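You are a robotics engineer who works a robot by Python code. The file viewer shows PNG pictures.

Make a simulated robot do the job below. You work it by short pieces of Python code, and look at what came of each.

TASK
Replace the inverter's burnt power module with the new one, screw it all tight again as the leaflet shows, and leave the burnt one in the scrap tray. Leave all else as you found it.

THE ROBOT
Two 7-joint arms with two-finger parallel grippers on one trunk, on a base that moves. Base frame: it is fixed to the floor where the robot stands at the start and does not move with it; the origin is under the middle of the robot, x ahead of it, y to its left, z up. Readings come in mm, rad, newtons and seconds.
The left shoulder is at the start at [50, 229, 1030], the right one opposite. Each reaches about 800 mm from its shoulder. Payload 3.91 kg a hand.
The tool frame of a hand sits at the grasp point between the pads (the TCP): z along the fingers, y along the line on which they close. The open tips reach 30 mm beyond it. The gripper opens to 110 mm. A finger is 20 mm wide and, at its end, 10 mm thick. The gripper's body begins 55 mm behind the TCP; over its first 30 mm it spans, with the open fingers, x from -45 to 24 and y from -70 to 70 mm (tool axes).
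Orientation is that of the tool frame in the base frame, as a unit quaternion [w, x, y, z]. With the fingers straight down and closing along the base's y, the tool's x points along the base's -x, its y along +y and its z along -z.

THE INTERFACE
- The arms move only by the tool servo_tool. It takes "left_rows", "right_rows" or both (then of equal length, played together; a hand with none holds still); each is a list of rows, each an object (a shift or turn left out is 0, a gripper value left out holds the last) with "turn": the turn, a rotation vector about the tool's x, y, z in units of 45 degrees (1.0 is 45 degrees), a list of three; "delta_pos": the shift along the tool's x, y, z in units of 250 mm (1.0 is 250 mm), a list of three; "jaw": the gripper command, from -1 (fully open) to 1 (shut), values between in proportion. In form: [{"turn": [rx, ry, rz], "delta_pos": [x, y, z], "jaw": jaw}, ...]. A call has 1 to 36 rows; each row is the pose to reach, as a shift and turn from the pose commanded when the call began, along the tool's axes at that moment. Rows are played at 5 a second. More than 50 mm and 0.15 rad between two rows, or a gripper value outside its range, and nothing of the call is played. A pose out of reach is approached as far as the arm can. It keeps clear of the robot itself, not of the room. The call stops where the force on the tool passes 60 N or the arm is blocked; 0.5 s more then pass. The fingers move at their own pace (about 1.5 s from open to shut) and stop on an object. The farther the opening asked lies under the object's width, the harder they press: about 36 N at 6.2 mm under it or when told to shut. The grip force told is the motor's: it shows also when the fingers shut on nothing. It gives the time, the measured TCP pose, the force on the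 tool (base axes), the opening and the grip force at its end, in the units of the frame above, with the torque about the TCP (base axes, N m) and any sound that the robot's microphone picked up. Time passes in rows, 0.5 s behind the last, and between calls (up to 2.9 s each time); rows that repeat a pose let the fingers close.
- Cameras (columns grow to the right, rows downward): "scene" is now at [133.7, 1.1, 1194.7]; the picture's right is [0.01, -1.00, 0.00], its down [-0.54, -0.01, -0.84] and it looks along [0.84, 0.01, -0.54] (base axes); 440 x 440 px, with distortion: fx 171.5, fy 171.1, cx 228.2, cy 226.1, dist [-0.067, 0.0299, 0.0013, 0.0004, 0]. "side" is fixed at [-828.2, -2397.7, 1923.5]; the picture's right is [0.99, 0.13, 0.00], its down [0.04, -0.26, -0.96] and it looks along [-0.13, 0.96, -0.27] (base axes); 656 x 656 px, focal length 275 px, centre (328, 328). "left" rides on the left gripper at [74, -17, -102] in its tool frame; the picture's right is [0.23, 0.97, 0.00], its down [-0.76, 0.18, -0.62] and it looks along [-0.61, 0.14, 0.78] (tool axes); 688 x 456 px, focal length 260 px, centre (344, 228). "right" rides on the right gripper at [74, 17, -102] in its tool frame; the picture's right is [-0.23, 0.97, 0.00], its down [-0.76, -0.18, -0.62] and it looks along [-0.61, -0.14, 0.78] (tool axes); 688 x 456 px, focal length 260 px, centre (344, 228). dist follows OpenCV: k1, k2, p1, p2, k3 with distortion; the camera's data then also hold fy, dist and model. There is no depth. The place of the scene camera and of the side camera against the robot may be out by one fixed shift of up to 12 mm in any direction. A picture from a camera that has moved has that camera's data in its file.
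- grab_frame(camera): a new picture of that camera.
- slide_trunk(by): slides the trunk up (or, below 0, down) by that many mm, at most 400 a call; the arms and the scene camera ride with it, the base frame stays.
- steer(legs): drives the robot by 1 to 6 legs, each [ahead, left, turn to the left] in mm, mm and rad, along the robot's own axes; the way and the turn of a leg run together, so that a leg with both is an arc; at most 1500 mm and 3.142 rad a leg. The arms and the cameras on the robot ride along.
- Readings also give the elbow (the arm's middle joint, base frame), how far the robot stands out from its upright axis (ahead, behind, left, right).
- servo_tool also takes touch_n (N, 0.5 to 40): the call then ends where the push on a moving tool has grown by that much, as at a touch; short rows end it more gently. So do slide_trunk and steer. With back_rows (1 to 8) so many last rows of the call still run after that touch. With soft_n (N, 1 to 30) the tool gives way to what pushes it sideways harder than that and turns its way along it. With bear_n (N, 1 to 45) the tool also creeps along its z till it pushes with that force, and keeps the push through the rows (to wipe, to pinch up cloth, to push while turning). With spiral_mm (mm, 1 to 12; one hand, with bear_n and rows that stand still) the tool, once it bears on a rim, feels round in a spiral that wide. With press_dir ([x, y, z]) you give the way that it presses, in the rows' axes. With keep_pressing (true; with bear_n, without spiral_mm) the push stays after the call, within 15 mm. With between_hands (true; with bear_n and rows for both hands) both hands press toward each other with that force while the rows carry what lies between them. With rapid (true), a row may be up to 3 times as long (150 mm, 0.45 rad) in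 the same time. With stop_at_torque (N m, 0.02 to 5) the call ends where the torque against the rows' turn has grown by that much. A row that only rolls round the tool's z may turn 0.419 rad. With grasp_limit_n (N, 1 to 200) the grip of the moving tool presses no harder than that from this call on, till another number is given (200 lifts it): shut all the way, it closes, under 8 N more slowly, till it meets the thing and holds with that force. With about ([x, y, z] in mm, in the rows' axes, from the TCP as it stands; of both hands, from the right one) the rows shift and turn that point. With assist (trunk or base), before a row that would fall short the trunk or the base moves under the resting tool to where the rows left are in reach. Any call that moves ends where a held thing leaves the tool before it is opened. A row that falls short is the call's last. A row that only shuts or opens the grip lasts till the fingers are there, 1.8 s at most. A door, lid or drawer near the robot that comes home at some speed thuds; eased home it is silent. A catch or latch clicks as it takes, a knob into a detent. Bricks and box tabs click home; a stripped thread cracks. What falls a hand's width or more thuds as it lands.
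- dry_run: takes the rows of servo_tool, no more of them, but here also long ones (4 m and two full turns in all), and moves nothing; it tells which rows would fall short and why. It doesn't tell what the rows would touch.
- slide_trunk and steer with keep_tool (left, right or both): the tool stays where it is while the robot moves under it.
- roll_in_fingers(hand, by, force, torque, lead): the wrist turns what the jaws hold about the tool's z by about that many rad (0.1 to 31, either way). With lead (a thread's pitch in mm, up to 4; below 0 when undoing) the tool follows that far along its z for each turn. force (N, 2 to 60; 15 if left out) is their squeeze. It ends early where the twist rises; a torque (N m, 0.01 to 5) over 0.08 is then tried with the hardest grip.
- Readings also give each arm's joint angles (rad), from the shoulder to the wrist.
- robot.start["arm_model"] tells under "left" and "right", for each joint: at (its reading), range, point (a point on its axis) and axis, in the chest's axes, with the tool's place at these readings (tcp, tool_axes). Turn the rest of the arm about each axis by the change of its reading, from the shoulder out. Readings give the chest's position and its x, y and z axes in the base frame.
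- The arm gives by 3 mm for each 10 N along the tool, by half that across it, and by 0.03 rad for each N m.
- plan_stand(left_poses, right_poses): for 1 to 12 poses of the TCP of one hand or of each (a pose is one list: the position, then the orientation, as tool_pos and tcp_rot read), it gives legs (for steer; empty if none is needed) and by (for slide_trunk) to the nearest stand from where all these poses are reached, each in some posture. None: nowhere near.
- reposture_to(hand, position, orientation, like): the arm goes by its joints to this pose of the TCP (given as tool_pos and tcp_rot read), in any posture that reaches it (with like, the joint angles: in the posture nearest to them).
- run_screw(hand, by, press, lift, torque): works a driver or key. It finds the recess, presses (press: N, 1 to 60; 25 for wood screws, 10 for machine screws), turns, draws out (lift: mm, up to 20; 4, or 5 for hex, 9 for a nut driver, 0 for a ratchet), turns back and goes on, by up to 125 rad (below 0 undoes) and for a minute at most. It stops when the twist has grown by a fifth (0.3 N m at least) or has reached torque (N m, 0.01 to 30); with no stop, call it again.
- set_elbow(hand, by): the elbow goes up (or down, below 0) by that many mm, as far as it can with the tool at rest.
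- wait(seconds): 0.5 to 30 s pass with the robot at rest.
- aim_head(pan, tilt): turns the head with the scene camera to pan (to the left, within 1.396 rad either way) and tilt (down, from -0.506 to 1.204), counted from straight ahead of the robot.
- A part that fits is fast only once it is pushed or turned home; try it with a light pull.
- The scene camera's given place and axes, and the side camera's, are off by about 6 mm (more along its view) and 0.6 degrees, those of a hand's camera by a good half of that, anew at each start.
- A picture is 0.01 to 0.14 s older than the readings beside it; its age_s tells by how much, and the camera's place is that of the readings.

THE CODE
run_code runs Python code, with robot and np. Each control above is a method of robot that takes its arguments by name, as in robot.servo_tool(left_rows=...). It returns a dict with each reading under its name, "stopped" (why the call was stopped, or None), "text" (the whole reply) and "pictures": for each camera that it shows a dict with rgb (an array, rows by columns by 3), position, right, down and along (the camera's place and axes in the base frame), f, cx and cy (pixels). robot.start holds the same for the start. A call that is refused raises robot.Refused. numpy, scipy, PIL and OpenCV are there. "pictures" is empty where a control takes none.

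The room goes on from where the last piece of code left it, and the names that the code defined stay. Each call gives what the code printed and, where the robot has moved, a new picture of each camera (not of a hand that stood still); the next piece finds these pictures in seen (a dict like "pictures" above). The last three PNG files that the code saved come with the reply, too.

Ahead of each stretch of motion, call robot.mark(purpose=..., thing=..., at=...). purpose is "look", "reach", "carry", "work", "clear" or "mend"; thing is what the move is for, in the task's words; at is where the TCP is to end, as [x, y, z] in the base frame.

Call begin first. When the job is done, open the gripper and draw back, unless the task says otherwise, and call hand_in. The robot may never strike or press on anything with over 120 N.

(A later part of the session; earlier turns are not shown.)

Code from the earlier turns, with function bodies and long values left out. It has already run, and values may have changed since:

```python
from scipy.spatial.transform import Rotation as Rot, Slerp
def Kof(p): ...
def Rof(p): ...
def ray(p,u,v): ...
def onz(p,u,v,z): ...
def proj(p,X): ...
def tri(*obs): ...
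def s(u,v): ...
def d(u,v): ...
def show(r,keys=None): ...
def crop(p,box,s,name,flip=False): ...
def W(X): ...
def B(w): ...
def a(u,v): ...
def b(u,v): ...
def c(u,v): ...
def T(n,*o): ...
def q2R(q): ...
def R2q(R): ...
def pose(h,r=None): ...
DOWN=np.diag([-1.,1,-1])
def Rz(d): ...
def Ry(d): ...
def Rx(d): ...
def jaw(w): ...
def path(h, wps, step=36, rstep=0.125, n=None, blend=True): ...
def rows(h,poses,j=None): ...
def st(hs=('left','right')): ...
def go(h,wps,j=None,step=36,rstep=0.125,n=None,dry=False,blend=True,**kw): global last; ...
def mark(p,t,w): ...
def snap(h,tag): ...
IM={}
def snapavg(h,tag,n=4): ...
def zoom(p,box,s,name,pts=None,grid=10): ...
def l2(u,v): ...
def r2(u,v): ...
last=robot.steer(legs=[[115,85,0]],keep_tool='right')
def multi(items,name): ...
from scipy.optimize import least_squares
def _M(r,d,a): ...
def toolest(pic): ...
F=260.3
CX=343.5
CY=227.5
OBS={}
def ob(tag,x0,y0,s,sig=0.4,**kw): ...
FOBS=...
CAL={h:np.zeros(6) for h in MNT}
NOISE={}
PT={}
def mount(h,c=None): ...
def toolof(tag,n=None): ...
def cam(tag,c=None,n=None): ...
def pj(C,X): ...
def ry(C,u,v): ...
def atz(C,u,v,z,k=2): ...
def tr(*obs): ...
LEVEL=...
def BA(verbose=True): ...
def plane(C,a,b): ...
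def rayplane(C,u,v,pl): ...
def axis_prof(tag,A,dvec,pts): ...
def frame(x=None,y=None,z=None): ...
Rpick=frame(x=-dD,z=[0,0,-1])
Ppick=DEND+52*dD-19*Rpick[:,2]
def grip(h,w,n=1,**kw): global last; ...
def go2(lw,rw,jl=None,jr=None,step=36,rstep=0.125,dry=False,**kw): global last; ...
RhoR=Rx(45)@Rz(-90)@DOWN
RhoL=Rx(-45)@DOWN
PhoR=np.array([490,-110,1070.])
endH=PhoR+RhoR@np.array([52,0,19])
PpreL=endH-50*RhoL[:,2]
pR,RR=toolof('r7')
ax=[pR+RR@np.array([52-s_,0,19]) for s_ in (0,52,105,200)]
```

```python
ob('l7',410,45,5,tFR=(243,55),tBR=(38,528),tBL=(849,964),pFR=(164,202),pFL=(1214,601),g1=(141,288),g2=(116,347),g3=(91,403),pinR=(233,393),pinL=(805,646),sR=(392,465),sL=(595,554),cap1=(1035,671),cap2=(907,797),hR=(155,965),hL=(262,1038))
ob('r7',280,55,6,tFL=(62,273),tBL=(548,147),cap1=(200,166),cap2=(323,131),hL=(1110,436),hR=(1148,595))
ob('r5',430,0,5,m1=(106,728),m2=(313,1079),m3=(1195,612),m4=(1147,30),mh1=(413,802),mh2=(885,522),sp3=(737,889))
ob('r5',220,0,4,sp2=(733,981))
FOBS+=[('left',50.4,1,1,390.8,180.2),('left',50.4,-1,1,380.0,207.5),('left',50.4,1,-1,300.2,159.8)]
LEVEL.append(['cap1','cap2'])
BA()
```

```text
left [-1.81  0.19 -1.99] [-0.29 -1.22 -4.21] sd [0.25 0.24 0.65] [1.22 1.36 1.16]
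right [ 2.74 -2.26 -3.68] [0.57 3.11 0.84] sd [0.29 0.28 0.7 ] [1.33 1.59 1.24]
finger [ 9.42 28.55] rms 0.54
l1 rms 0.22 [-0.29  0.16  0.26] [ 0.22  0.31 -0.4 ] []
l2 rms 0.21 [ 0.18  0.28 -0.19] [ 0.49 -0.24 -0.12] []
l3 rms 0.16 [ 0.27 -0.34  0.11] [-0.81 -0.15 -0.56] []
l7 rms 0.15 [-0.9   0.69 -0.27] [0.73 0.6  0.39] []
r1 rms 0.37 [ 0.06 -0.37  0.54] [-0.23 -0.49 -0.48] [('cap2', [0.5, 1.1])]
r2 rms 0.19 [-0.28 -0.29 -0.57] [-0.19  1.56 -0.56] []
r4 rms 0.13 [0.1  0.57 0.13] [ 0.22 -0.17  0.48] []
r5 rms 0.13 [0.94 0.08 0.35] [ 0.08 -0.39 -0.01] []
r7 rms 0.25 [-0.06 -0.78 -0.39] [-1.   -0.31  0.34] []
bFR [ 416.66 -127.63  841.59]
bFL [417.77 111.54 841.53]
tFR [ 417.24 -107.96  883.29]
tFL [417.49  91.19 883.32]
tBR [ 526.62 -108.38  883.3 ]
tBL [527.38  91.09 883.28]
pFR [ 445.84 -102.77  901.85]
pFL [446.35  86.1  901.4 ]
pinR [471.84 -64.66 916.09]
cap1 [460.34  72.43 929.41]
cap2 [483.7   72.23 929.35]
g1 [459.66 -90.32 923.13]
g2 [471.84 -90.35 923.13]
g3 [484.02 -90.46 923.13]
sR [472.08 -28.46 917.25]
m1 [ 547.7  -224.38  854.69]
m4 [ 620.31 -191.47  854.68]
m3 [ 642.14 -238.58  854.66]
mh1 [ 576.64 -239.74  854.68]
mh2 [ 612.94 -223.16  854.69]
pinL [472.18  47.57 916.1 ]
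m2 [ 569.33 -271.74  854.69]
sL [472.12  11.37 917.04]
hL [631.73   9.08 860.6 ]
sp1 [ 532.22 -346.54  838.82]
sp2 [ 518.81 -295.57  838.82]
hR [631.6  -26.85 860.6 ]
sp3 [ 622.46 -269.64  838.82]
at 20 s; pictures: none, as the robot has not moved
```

```python
import inspect
SIG=dict(p=.7,r=.0015,fz=[.5,3.])
def BA(verbose=True,quiet=False):
    global FZ
    from collections import Counter
    from scipy.sparse import lil_matrix
    cnt=Counter(n for t,n in OBS); names=[n for n in cnt if cnt[n]>=2]
    tags=sorted({t for t,n in OBS if n in names})
    X0=[PT[n] if n in PT else tr(*[(t,*OBS[t,m][:2]) for t,m in OBS if m==n])[0] for n in names]
    x0=np.r_[CAL['left'],CAL['right'],10,30,np.concatenate([NOISE.get(t,np.zeros(6)) for t in tags]),np.ravel(X0)]
    by={t:[(names.index(n),OBS[tt,n]) for tt,n in OBS if tt==t and n in names] for t in tags}
    by={t:(np.array([i for i,o in v]),np.array([o for i,o in v])) for t,v in by.items()}
    FO={h:np.array([f[1:] for f in FOBS if f[0]==h]) for h in CAL}
    def un(x): return {'left':x[:6],'right':x[6:12]},x[12:14],x[14:14+6*len(tags)].reshape(-1,6),x[14+6*len(tags):].reshape(-1,3)
    def res(x,det=False):
        c,fz,N,X=un(x); r=[];dd={}; Mt={h:mount(h,c[h]) for h in c}; RN=Rot.from_rotvec(N[:,3:]).as_matrix()
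        for t,n,Rn in zip(tags,N,RN):
            p,R=IM[t]['te']; R=Rn@R; m=Mt[IM[t]['hand']]
            i,o=by[t]; e=pj((p+n[:3]+R@m[0],R@m[1]),X[i])-o[:,:2]; r.append((e/o[:,2:]).ravel()); dd[t]=e
        r.append((N/np.array([SIG['p']]*3+[SIG['r']]*3)).ravel())
        e=np.vstack([pj(Mt[h],np.c_[f[:,1]*fz[0],f[:,2]*f[:,0]/2,np.full(len(f),fz[1])])-f[:,3:] for h,f in FO.items()]); r.append(e.ravel()/.5); dd['f']=e
        for h in c: r.append(c[h]/np.array([2.5,2.5,2.5,.005,.005,.005]))
        r.append((fz-[10,30])/SIG['fz'])
        for g in LEVEL:
            i=[names.index(n) for n in g if n in names]
            if len(i)>1: r.append((X[i,2]-X[i,2].mean())/.1)
        return dd if det else np.concatenate(r)
    for t in tags: toolof(t)
    s=least_squares(res,x0,loss='soft_l1',f_scale=2,x_scale='jac',max_nfev=25); c,fz,N,X=un(s.x); FZ=fz
    CAL.update(c); NOISE.update(dict(zip(tags,N))); PT.update(dict(zip(names,X)))
    sd=np.sqrt(np.diag(np.linalg.inv(s.jac.T@s.jac))); dd=res(s.x,True)
    for i,h in enumerate(c): print(h,c[h][:3],c[h][3:]*1000,'sd',sd[6*i:6*i+3],sd[6*i+3:6*i+6]*1000)
    print('finger',fz,'rms',np.sqrt((dd['f']**2).mean()).round(2))
    for t in tags:
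        bad=[(names[i],e.round(1).tolist()) for i,e in zip(by[t][0],dd[t]) if abs(e).max()>.9]
        if not quiet or bad or t in quiet: print(t,'rms %.2f'%np.sqrt((dd[t]**2).mean()),NOISE[t][:3],NOISE[t][3:]*1000,bad)
    if verbose:
        for n in (names if verbose is True else verbose): print(n,PT[n])
BA(['tFR','sR','sL','hL','hR','mh1','sp1'])
pR,RR=toolof('r7'); pL,RL=toolof('l7')
print(pj(cam('l7'),pR+RR@np.array([FZ[0],-16.4,FZ[1]])))
def loc(C,T): return T[1].T@(C[0]-T[0]),T[1].T@C[1]
CL=loc(cam('l7'),(pR,RR)); CR=mount('right')
# handle axis in the right tool frame
def mid(C,a,b):
    d=ry(C,*a)[1]+ry(C,*b)[1]; x=d@C[1]; return x[:2]/x[2]*F+[CX,CY]
for a_,b_,x in [((348,590),(568,575),43),((385,465),(569,470),5)]:
    a_=(240+a_[0]/5,40+a_[1]/5);b_=(240+b_[0]/5,40+b_[1]/5)
    print('left view',atz(CL,*a_,x,0),atz(CL,*b_,x,0))
print('tip',atz(CL,240+517/5,40+277/5,-146,0))
for a_,b_ in [((299,510),(582,465)),((372,730),(615,690)),((483,1025),(646,1005))]:
    m=mid(CR,(220+a_[0]/4,a_[1]/4),(220+b_[0]/4,b_[1]/4)); print('right view',atz(CR,*m,15))
```

```text
left [-1.86  0.27 -2.92] [ 0.07 -1.27 -3.93] sd [0.3  0.29 0.83] [1.45 1.54 1.38]
right [ 2.63 -2.27 -4.71] [0.6  3.65 0.64] sd [0.34 0.33 0.89] [1.58 1.84 1.45]
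finger [ 9.42 27.46] rms 0.53
l1 rms 0.22 [-0.39  0.27  0.22] [ 0.4   0.32 -0.24] []
l2 rms 0.22 [ 0.19  0.4  -0.31] [ 0.54 -0.17 -0.07] []
l3 rms 0.16 [ 0.36 -0.26  0.05] [-0.58 -0.08 -0.66] []
l7 rms 0.15 [-0.99  0.22 -0.11] [0.2  0.46 0.44] []
r1 rms 0.35 [ 0.02 -0.49  0.6 ] [-0.45 -0.48 -0.54] [('cap2', [0.4, 1.1])]
r2 rms 0.18 [-0.23 -0.41 -0.72] [-0.05  1.28 -0.65] []
r4 rms 0.13 [0.06 0.6  0.2 ] [ 0.12 -0.14  0.52] []
r5 rms 0.12 [0.93 0.16 0.33] [ 0.07 -0.38  0.  ] []
r7 rms 0.23 [ 0.02 -0.49 -0.28] [-0.51 -0.49  0.33] []
tFR [ 417.29 -108.05  883.98]
sR [472.16 -28.47 918.  ]
sL [472.19  11.4  917.82]
hL [631.93   9.01 861.23]
hR [631.8  -26.95 861.23]
mh1 [ 576.64 -239.73  855.6 ]
sp1 [ 532.19 -346.59  839.71]
[355.83 125.08]
left view [43.    2.15 -0.94] [43.   -6.96 27.36]
left view [ 5.   -2.13  0.14] [ 5.   -8.19 28.21]
tip [-146.     -2.34   20.56]
right view [43.17  0.95 15.  ]
right view [14.84  0.38 15.  ]
right view [-40.84  -0.94  15.  ]
at 20 s; pictures: none, as the robot has not moved
```

```python
dR=np.array([-1,-0.026,0.034]);dR/=np.linalg.norm(dR)
Pg=pR+RR@np.array([11,0.3,14.3]); RgL=frame(z=RR@dR,y=RR[:,2])
def tgt(h,tag,P,R):
    # a wanted true pose, as a reading of that hand (removes the reading's error seen at picture `tag`)
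    pt,Rt=toolof(tag); pr,Rr=IM[tag]['tool']; return P+(pr-pt),Rr@Rt.T@R
Pc,Rc=tgt('left','l7',Pg,RgL); print(Pg,Pc)
mark('reach','screwdriver',Pg)
go('left',[(Pc-72*Rc[:,2],Rc),(Pc,Rc)],step=20,touch_n=8)
snapavg('left','l8');snapavg('right','r8')
zoom(IM['l8'],(240,60,440,290),5,'a.png',grid=20,pts=pj(mount('left'),[[0,0,z] for z in (-40,0,60,158)]))
```

```text
[ 491.14  -93.88 1066.35] [ 492.07  -93.23 1065.74]
t 24.2 stopped None
left [ 491.33  -94.74 1069.6 ] z [-0.033, -0.679, -0.734] y [0.003, 0.734, -0.679] F [-0.1  -0.02  0.2 ] T [-0.03 -0.04 -0.03] w 50.4 0.0 q [1.557, 0.138, -1.47, 1.681, -1.513, 0.929, -1.628]
  > left joints allow a turn about the tool's z of: [1.222, -6.283]
at 24 s; pictures: scene, left, side, a.png
```

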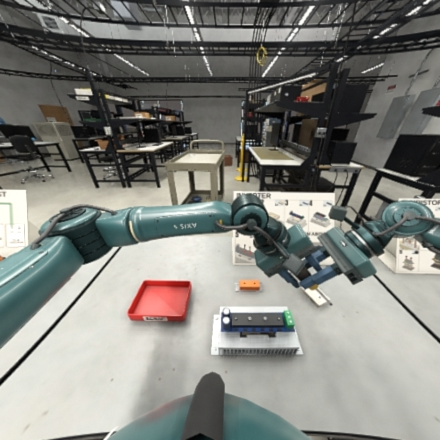

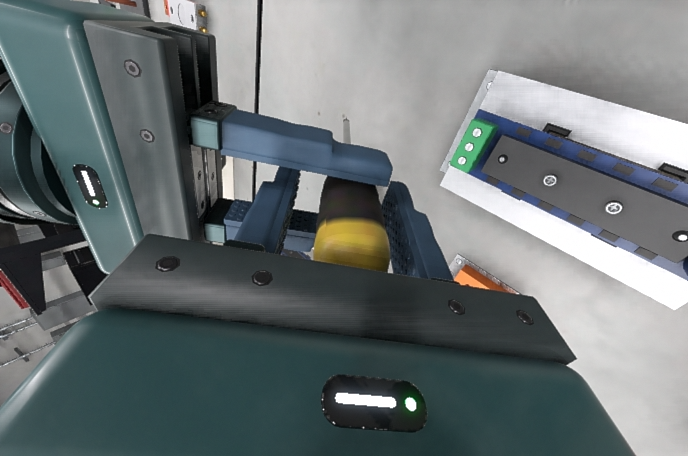

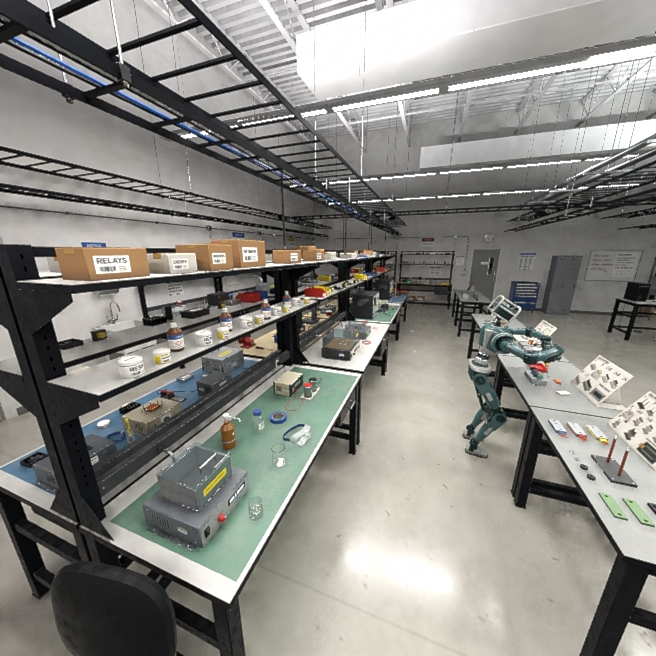

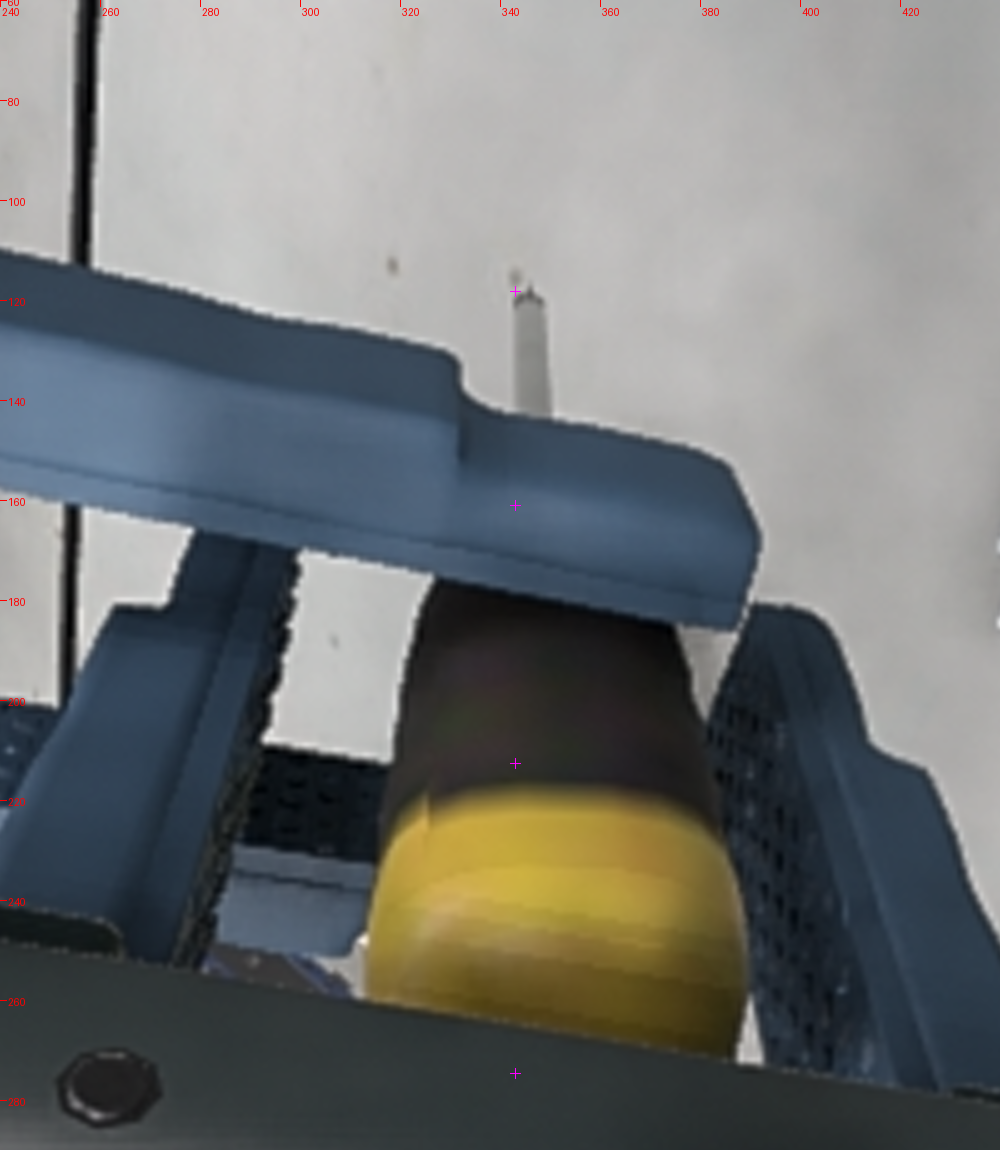

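```python
def rel(h,d=(0,0,0),t=(0,0,0),j=None,n=1,hold=0,**kw):
    # shift (mm) and turn (rad) in the tool's axes, from the commanded pose
    global last
    rw=[]
    for i in list(range(1,n+1))+[n]*hold:
        r={'delta_pos':[float(x)*i/n/250 for x in d],'turn':[float(x)*i/n/(np.pi/4) for x in t]}
        if j is not None: r['jaw']=jaw(j)
        rw.append(r)
    last=robot.servo_tool(**{h+'_rows':rw},**kw); st(h)
last=robot.servo_tool(left_rows=[{'delta_pos':[0,2.8/250,0],'jaw':jaw(36)},{'delta_pos':[0,2.8/250,0],'jaw':1}]); st()
snapavg('left','l9')
zoom(IM['l9'],(240,60,440,290),5,'a.png',grid=20,pts=pj(mount('left'),[[0,0,z] for z in (-40,0,60,158)]))
```

```text
t 25.2 stopped None
left [ 492.51  -93.05 1066.4 ] z [-0.033, -0.679, -0.734] y [0.003, 0.734, -0.679] F [-0.16  0.27  1.5 ] T [-0.05  0.03 -0.01] w 29.0 36.0 q [1.552, 0.145, -1.471, 1.689, -1.517, 0.925, -1.63]
right [ 491.44 -111.39 1068.6 ] z [0.001, 0.71, -0.704] y [1.0, -0.005, -0.003] F [ 0.23  0.36 -0.8 ] T [ 0.03  0.03 -0.01] w 32.8 35.9 q [1.532, 1.293, -1.449, 2.07, -0.941, 1.117, -0.909]
  > left joints allow a turn about the tool's z of: [1.222, -6.283]
at 25 s; pictures: scene, left, side, a.png
```

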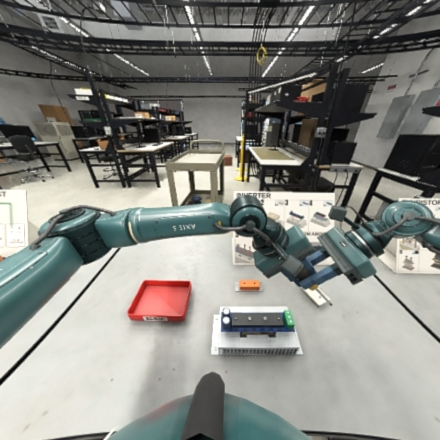

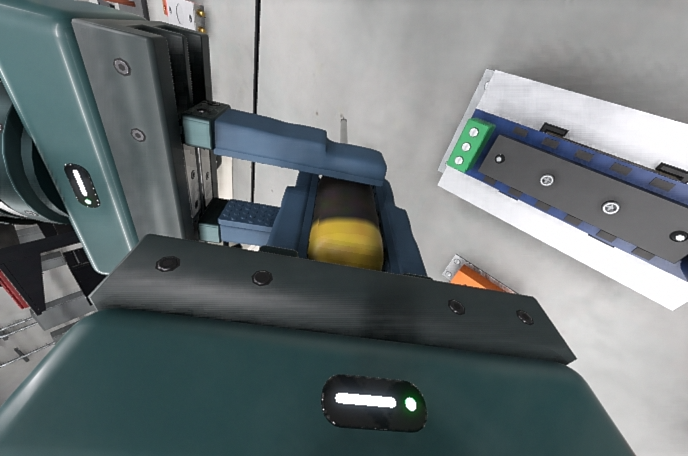

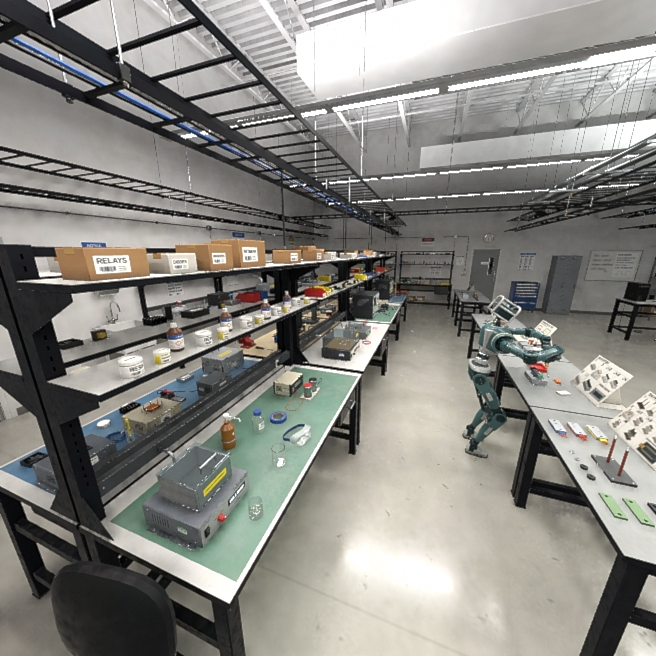

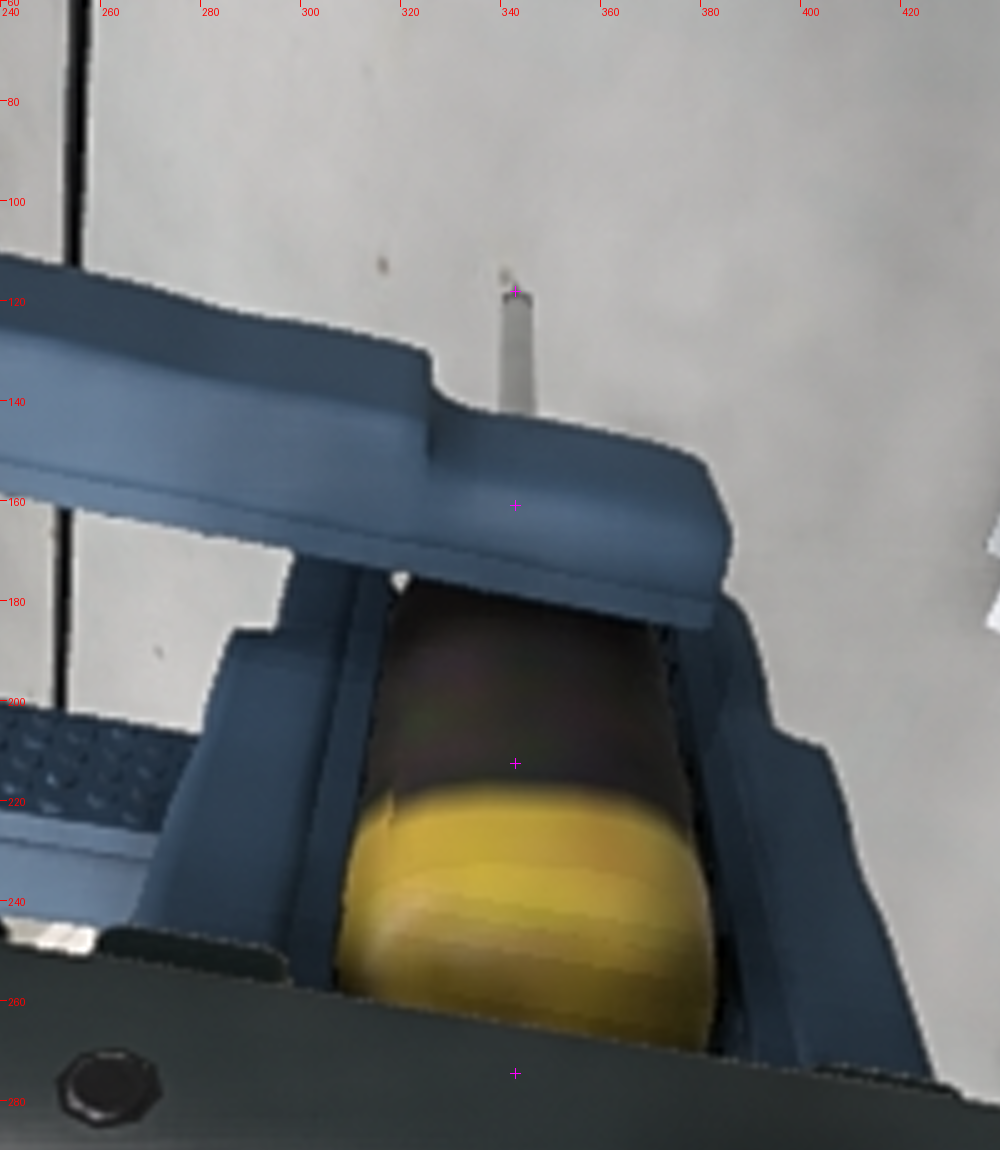

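```python
HO={h:pose(h) for h in ('left','right')}
CMD={h:pose(h) for h in ('left','right')}
def path(h,wps,step=36,rstep=0.125,n=None,blend=True,start=None,about=0):
    p0,R0=start or CMD[h]; Rs=[R0]+[w[1] for w in wps]; ps=[p0]+[np.array(w[0],float) for w in wps]
    L=[max(np.linalg.norm(ps[i+1]-ps[i])/step,Rot.from_matrix(Rs[i].T@Rs[i+1]).magnitude()/rstep,1e-3) for i in range(len(wps))]
    ps=np.array([p+about*R[:,2] for p,R in zip(ps,Rs)])
    cs=np.r_[0,np.cumsum(L)]; tot=cs[-1]; N=n or (max(1,int(np.ceil(tot)))+(2 if tot>1.5 else 1))
    v=np.ones(N)
    if N>=4: v[0]=.45;v[1]=.85;v[-1]=.35;v[-2]=.75
    ss=np.cumsum(v)/v.sum()*tot; sl=Slerp(cs,Rot.from_matrix(np.array(Rs)))
    f=lambda s:np.array([np.interp(s,cs,ps[:,k]) for k in range(3)]); out=[]
    for s_ in ss:
        s_=min(s_,tot); w=min(0.6,s_,tot-s_) if blend else 0; R=sl(s_).as_matrix()
        out.append((np.mean([f(x) for x in np.linspace(s_-w,s_+w,7)],0)-about*R[:,2],R))
    return out
def rows(h,poses,j=None):
    p0,R0=CMD[h]; out=[]
    for i,(p,R) in enumerate(poses):
        r={'delta_pos':[float(x) for x in R0.T@(p-p0)/250],'turn':[float(x) for x in Rot.from_matrix(R0.T@R).as_rotvec()/(np.pi/4)]}
        jj=(j[i] if i<len(j) else j[-1]) if isinstance(j,list) else j
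        if jj is not None: r['jaw']=jaw(jj)
        out.append(r)
    return out
def sync(h,k=1.):
    p,R=pose(h);pc,Rc=CMD[h]; CMD[h]=(pc+k*(p-pc),Rot.from_rotvec(k*Rot.from_matrix(R@Rc.T).as_rotvec()).as_matrix()@Rc)
def play(left=None,right=None,jl=None,jr=None,dry=False,**kw):
    global last
    d={h:(list(v),j) for h,v,j in (('left',left,jl),('right',right,jr)) if v is not None}
    n=max(len(v) for v,j in d.values()); a_={}
    for h,(v,j) in d.items(): v+= [v[-1]]*(n-len(v)); a_[h+'_rows']=rows(h,v,j)
    if dry: print(n,robot.dry_run(**a_)['text']); return
    last=robot.servo_tool(**a_,**kw); st(list(d))
    for h,(v,j) in d.items():
        CMD[h]=v[-1]; e=pose(h)[0]-CMD[h][0]; print('  err',h,e,Rot.from_matrix(pose(h)[1]@CMD[h][1].T).as_rotvec()*1000)
        if last['stopped'] or np.linalg.norm(e)>5 or 'bear_n' in kw or 'soft_n' in kw: sync(h)
def go(h,wps,j=None,step=36,rstep=0.125,n=None,dry=False,blend=True,about=0,hold=0,**kw):
    pp=path(h,wps,step,rstep,n,blend,about=about); pp+=[pp[-1]]*hold
    play(**{h:pp,'j'+h[0]:j},dry=dry,**kw)
def shift(h,d,j=None,n=1,hold=0,R=None,**kw):
    go(h,[(CMD[h][0]+np.array(d,float),CMD[h][1] if R is None else R@CMD[h][1])],j=j,n=n,hold=hold,blend=False,**kw)
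TIP=158.
Rsb=Rx(55)@Rz(-90)@DOWN; Psb=np.array([472,-140,968.])
pr,Rr=CMD['right']; back=(pr-75*Rr[:,2],Rr)
rp=[CMD['right']]*2+path('right',[back],step=28); k=len(rp)
rp+=path('right',[(np.array([482,-200,1060.]),Rsb),(Psb,Rsb)],start=back,step=22)
sRp=np.array([472.2,-28.5,918])
lp=[CMD['left']]*(k-1)+path('left',[(np.array([474,-50,965+TIP]),DOWN),(sRp+[0,0,22+TIP],DOWN)],about=TIP)
n=max(len(lp),len(rp));lp+=[lp[-1]]*(n-len(lp));rp+=[rp[-1]]*(n-len(rp))
def cloudR(p,R): return np.array([p+R@np.array(x) for x in [(0,0,30),(0,0,0),(0,0,-30),(24,0,-55),(-45,0,-55),(24,0,-85),(-45,0,-85),(74,17,-102),(0,0,-130)]])
def cloudL(p,R): return np.array([p+R@np.array(x) for x in [(0,0,z) for z in range(-40,160,10)]+[(0,70,-55),(0,-70,-55),(0,-70,-85),(0,70,-85),(74,-17,-102)]])
for a_,b_ in zip(lp,rp): print((a_[0]+TIP*a_[1][:,2]),b_[0],np.linalg.norm(cloudL(*a_)[:,None]-cloudR(*b_)[None],axis=2).min().round())
play(lp,rp,jr=52,dry=True)
```

```text
[ 487.37 -200.28  950.47] [ 491.44 -111.39 1068.6 ] 15.0
[ 487.37 -200.28  950.47] [ 491.44 -111.39 1068.6 ] 15.0
[ 487.37 -200.28  950.47] [ 491.43 -118.43 1075.59] 5.0
[ 487.37 -200.28  950.47] [ 491.4  -131.75 1088.79] 14.0
[ 487.37 -200.28  950.47] [ 491.37 -147.41 1104.33] 36.0
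[ 487.37 -200.28  950.47] [ 491.35 -159.16 1115.98] 52.0
[ 486.43 -189.74  951.49] [ 491.34 -164.64 1121.42] 60.0
[ 484.66 -169.83  953.41] [ 490.2  -168.94 1113.94] 60.0
[ 482.58 -146.4   955.68] [ 488.05 -177.07 1099.82] 65.0
[ 480.49 -122.98  957.94] [ 485.53 -186.64 1083.2 ] 76.0
[478.41 -99.55 960.21] [ 483.04 -195.22 1066.61] 91.0
[476.32 -76.13 962.47] [ 480.95 -193.42 1050.27] 101.0
[474.27 -52.92 961.02] [ 479.19 -183.13 1034.14] 107.0
[472.84 -36.14 948.89] [ 477.44 -172.61 1018.  ] 112.0
[472.2 -28.5 940. ] [ 475.68 -162.09 1001.87] 109.0
[472.2 -28.5 940. ] [ 473.93 -151.57  985.74] 99.0
[472.2 -28.5 940. ] [ 472.61 -143.68  973.65] 91.0
[472.2 -28.5 940. ] [ 472. -140.  968.] 87.0
18 every row is in reach
at 25 s; pictures: scene, side
```

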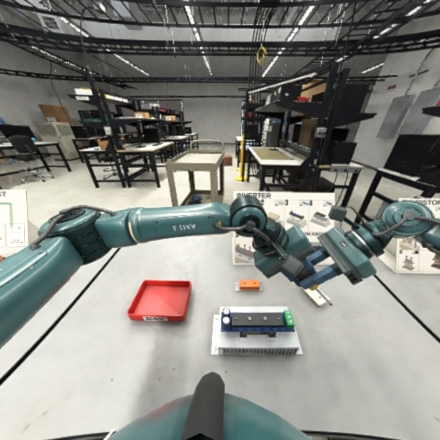

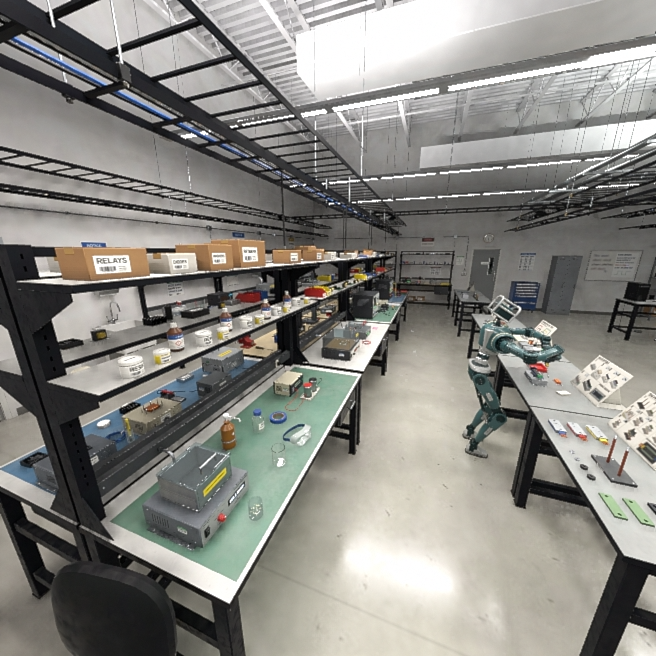

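```python
mark('clear','screwdriver',back[0])
grip('right',52)
mark('carry','screwdriver',sRp+[0,0,22+TIP])
play(lp[2:],rp[2:])
snapavg('left','l10');snapavg('right','r10')
names=list(PT)
zoom(IM['l10'],(230,30,500,200),5,'a.png',grid=20,pts=pj(cam('l10'),[PT[n] for n in names]))
zoom(IM['r10'],(240,0,460,220),5,'b.png',grid=20,pts=pj(cam('r10'),[PT[n] for n in names]))
```

```text
t 25.8 stopped None
right [ 491.56 -111.46 1068.7 ] z [0.001, 0.71, -0.704] y [1.0, -0.005, -0.003] F [-0.17 -0.14 -0.3 ] T [ 0.03 -0.03 -0.04] w 51.6 0.0 q [1.532, 1.293, -1.449, 2.07, -0.941, 1.117, -0.909]
  > right joints allow a turn about the tool's z of: [4.014, -2.094]
t 29.5 stopped None
left [ 471.24  -27.05 1096.3 ] z [-0.002, -0.002, -1.0] y [0.0, 1.0, -0.002] F [ 0.32  0.89 -1.5 ] T [-0.   -0.03  0.02] w 29.0 35.8 q [1.881, -0.054, -1.548, 1.515, -1.26, 1.592, -1.564]
right [ 472.71 -140.79  969.7 ] z [-0.002, 0.822, -0.57] y [1.0, 0.005, 0.004] F [-0.1  -0.02  0.1 ] T [ 0.02 -0.02  0.  ] w 51.6 0.1 q [1.223, 1.403, -1.536, 2.011, -0.764, 0.916, -1.424]
  > left joints allow a turn about the tool's z of: [1.396, -5.061]
  > right joints allow a turn about the tool's z of: [4.538, -1.571]
  err left [-0.96  1.45 -1.7 ] [-2.2   1.78 -0.48]
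  err right [ 0.71 -0.79  1.7 ] [ 4.66 -3.75  5.3 ]
at 29 s; pictures: scene, right, left, side, a.png, b.png
```

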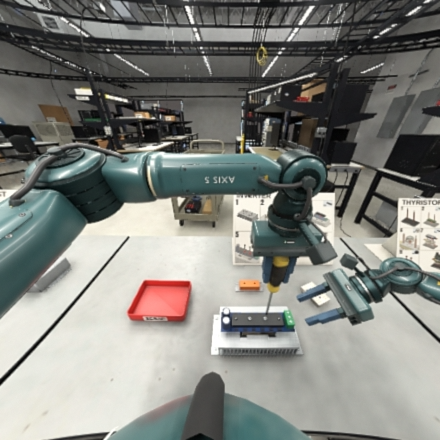

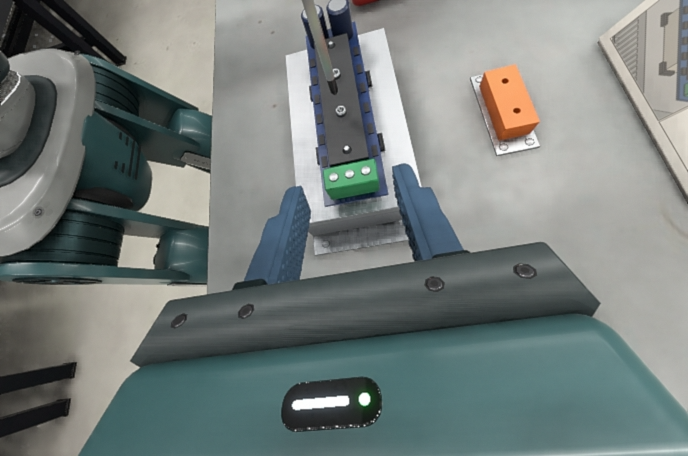

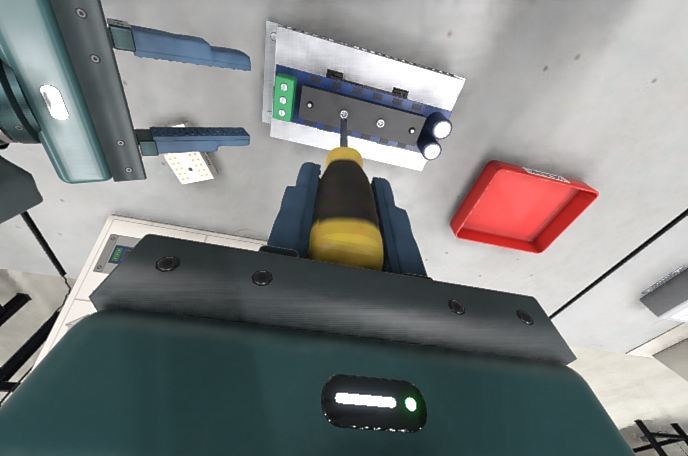

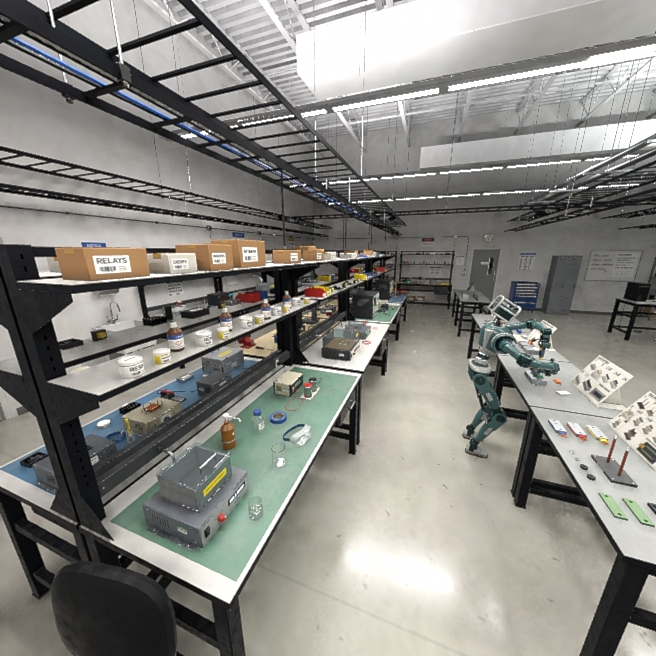

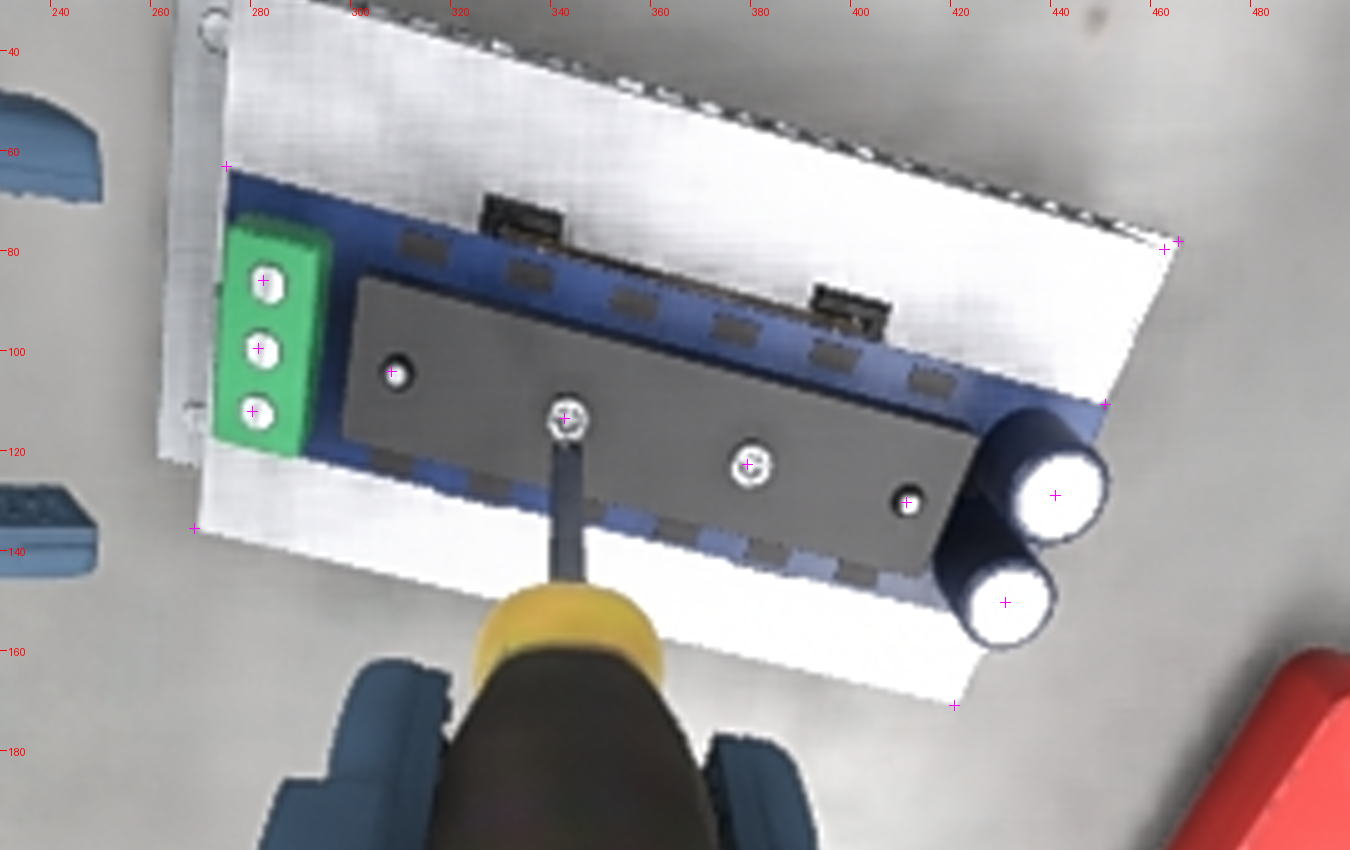

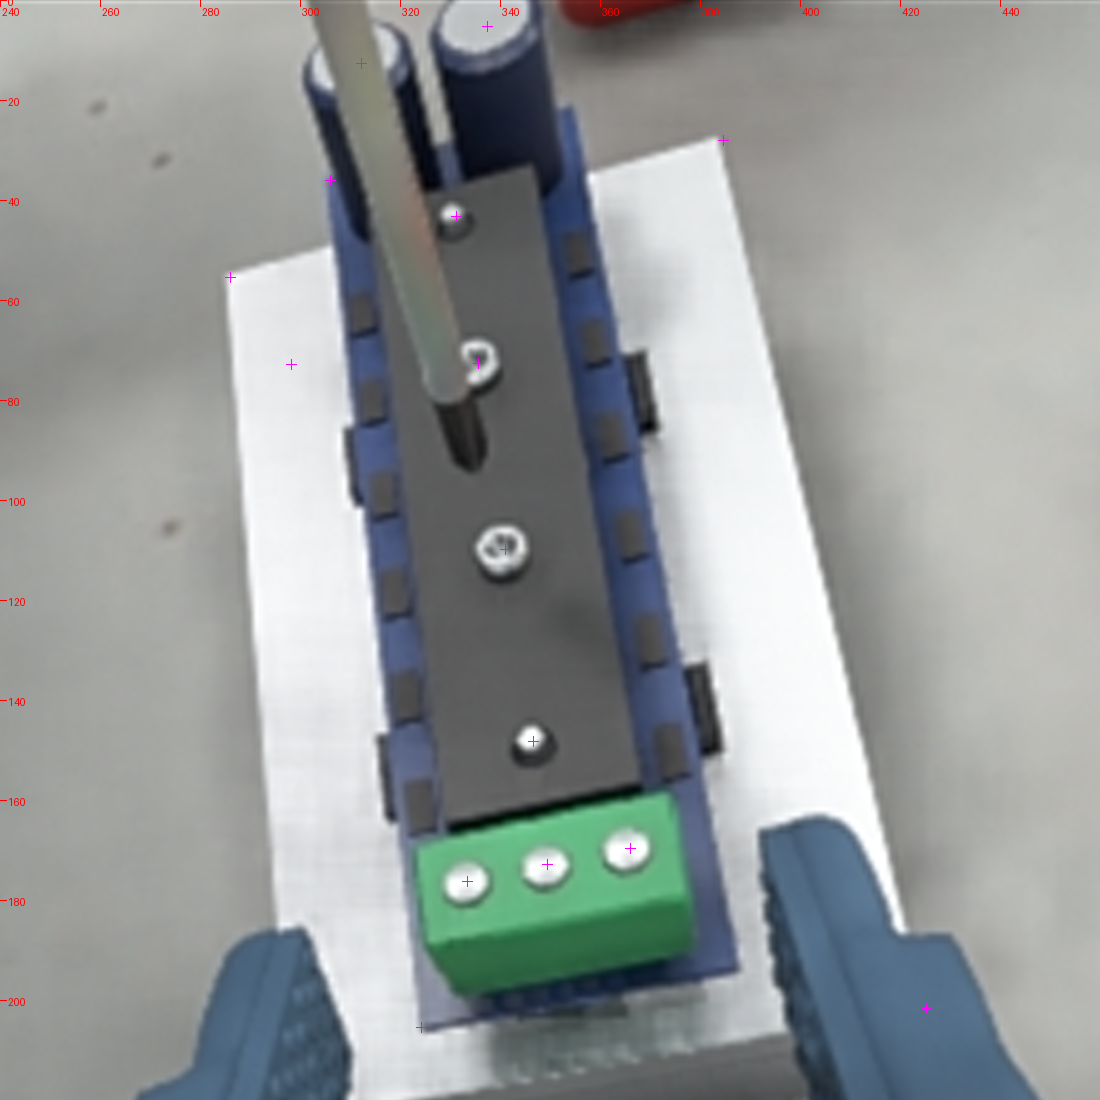

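```python
ob('l10',230,30,5,pFR=(230,168),pFL=(1109,405),tBR=(198,531),g1=(267,284),g2=(262,350),g3=(256,412),pinR=(395,376),pinL=(908,504),sR=(567,420),sL=(751,466),cap1=(1058,496),cap2=(1009,604),kFR=(359,276),kBR=(343,436),kFL=(978,434))
ob('r10',240,0,5,tFL=(225,274),tBL=(720,136),pFR=(423,1034),pBR=(739,970),pBL=(572,106),g1=(466,882),g2=(545,864),g3=(625,848),pinR=(531,741),pinL=(452,214),sR=(501,547),kFR=(449,822),kBR=(641,783),kBL=(531,165))
ob('l7',410,45,5,kFR=(238,300),kBR=(167,446),kFL=(946,586),kBL=(800,745))
LEVEL.append(['kFR','kBR','kFL','kBL']);LEVEL.append(['pFR','pFL','pBR','pBL'])
BA(['tFR','sR','sL','pinR','pinL','kFR','kBR','kFL','kBL','pFR','pFL','hL','hR','mh1','sp1'],quiet=['l10','r10'])
X,e=tr(('l10',343.2,117.3),('r10',240+473/5,470/5)); print('tip',X,e)
pL,RL=toolof('l10'); print('in tool',RL.T@(X-pL))
```

```text
left [-1.78  0.28 -2.68] [ 0.3  -1.61 -3.96] sd [0.29 0.28 0.67] [1.4  1.48 1.32]
right [ 2.83 -2.41 -4.26] [-0.26  2.12  0.48] sd [0.31 0.3  0.7 ] [1.41 1.59 1.41]
finger [ 9.43 27.77] rms 0.53
l10 rms 0.18 [-0.08 -0.48  0.13] [-0.45  0.11 -0.62] []
r1 rms 0.37 [-0.05 -0.57  0.57] [-0.66 -0.37 -0.35] [('cap2', [0.4, 1.0])]
r10 rms 0.20 [ 0.27  0.26 -0.53] [-0.99 -0.04 -0.92] []
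tFR [ 417.35 -107.98  884.02]
sR [472.12 -28.41 918.09]
sL [472.19  11.46 917.98]
pinR [472.04 -64.65 916.76]
pinL [472.24  47.51 916.76]
kFR [456.66 -74.   913.85]
kBR [487.61 -74.02 913.84]
kFL [456.31  57.09 913.85]
kBL [487.67  57.16 913.87]
pFR [ 446.16 -103.15  901.97]
pFL [446.4   86.14 901.99]
hL [631.82   9.07 861.37]
hR [631.7  -26.87 861.37]
mh1 [ 576.66 -239.61  855.65]
sp1 [ 532.23 -346.37  839.81]
tip [470.93 -28.96 935.57] [0.18, 0.18]
in tool [ -0.27   0.2  161.97]
at 29 s; pictures: none, as the robot has not moved
```

```python
TIP=162.
mark('work','right screw',PT['sR']+[0,0,TIP+5])
shift('left',[1.2,0.5,-12],n=2,R=Rot.from_rotvec([.002,-.002,0]).as_matrix())
snapavg('left','l11');snapavg('right','r11')
X,e=tr(('l11',343.2,117.3),('r10',0,0)) if False else (None,None)
multi([(IM['l11'],(320,95,370,145),10,None),(IM['r11'],(315,70,365,125),10,pj(cam('r10'),[PT['sR']+[0,0,z] for z in (0,5,10)]))],'a.png')
```

```text
t 30.3 stopped None
left [ 474.04  -29.11 1085.6 ] z [-0.002, -0.002, -1.0] y [0.002, 1.0, -0.002] F [-1.   -0.11 -1.4 ] T [-0.01  0.02  0.03] w 29.0 35.7 q [1.861, -0.054, -1.566, 1.522, -1.281, 1.571, -1.566]
  > left joints allow a turn about the tool's z of: [1.396, -5.061]
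  err left [ 0.64 -1.11 -0.4 ] [-4.2   3.78 -2.47]
at 30 s; pictures: scene, left, side, a.png
```

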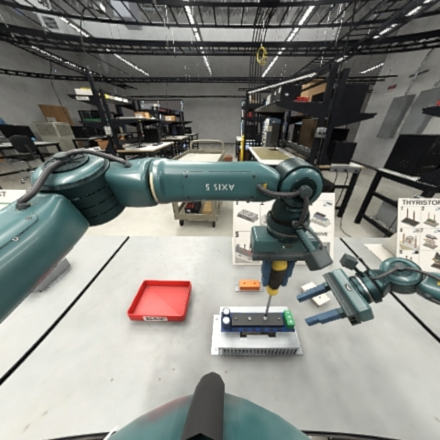

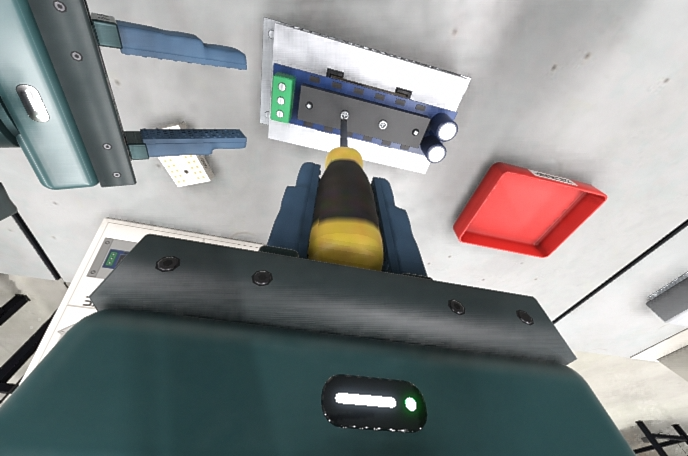

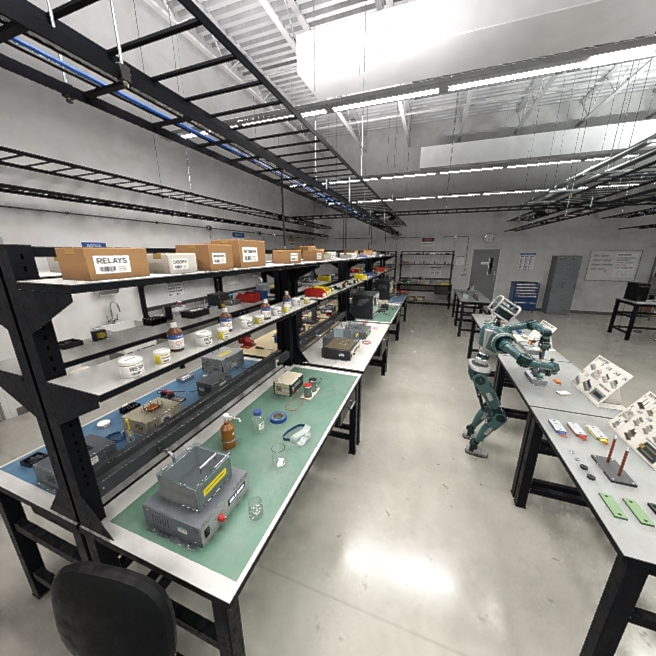

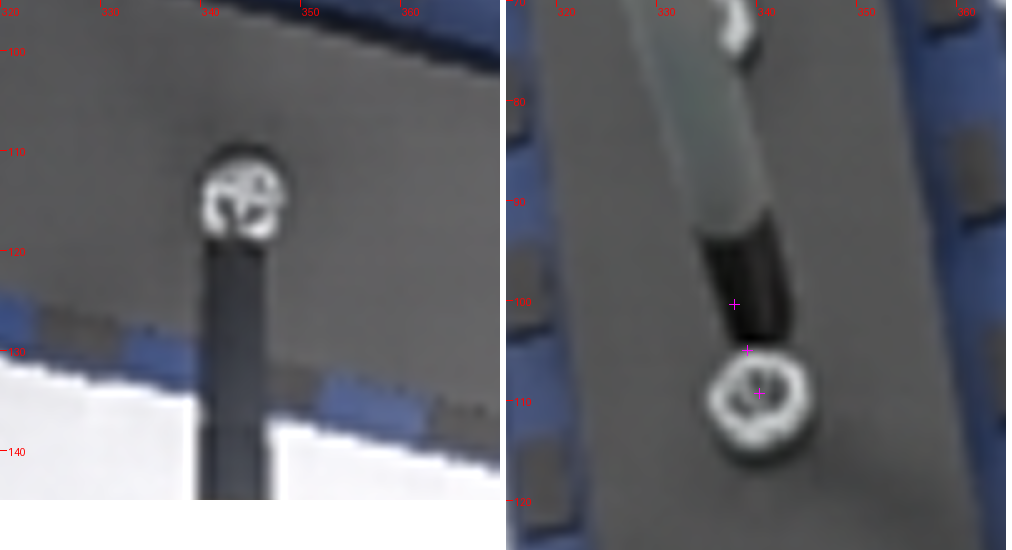

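```python
def screw(by,**kw):
    global last
    last=robot.run_screw(hand='left',by=by,**kw); st('left'); sync('left')
    print({k:v for k,v in last.items() if not k.startswith(('left_','right_')) and k not in ('text','pictures','chest axes','chest position','stands out')})
screw(-50,press=10,lift=4)
snapavg('left','l12');snapavg('right','r12')
multi([(IM['l12'],(320,95,370,145),10,None),(IM['r12'],(315,70,365,125),10,pj(cam('r10'),[PT['sR']+[0,0,z] for z in (0,5,10)]))],'a.png')
```

```text
t 87.4 stopped None
left [ 470.69  -26.86 1086.  ] z [0.004, -0.001, -1.0] y [0.983, -0.183, 0.004] F [ 0.99 -0.3  -0.6 ] T [-0.    0.02  0.01] w 29.0 36.4 q [2.135, -0.084, -1.841, 1.541, -0.983, 1.312, 2.859]
  > turned: -9.303
{'stopped': None, 'time': 87.4, 'trunk travel left (down, up)': [-402.0, 101.0], 'robot x, y, heading': [325.8, 191.9, -0.216], 'head pan, tilt': [0.01, 0.565], 'turned': -9.303}
at 87 s; pictures: scene, left, side, a.png
```

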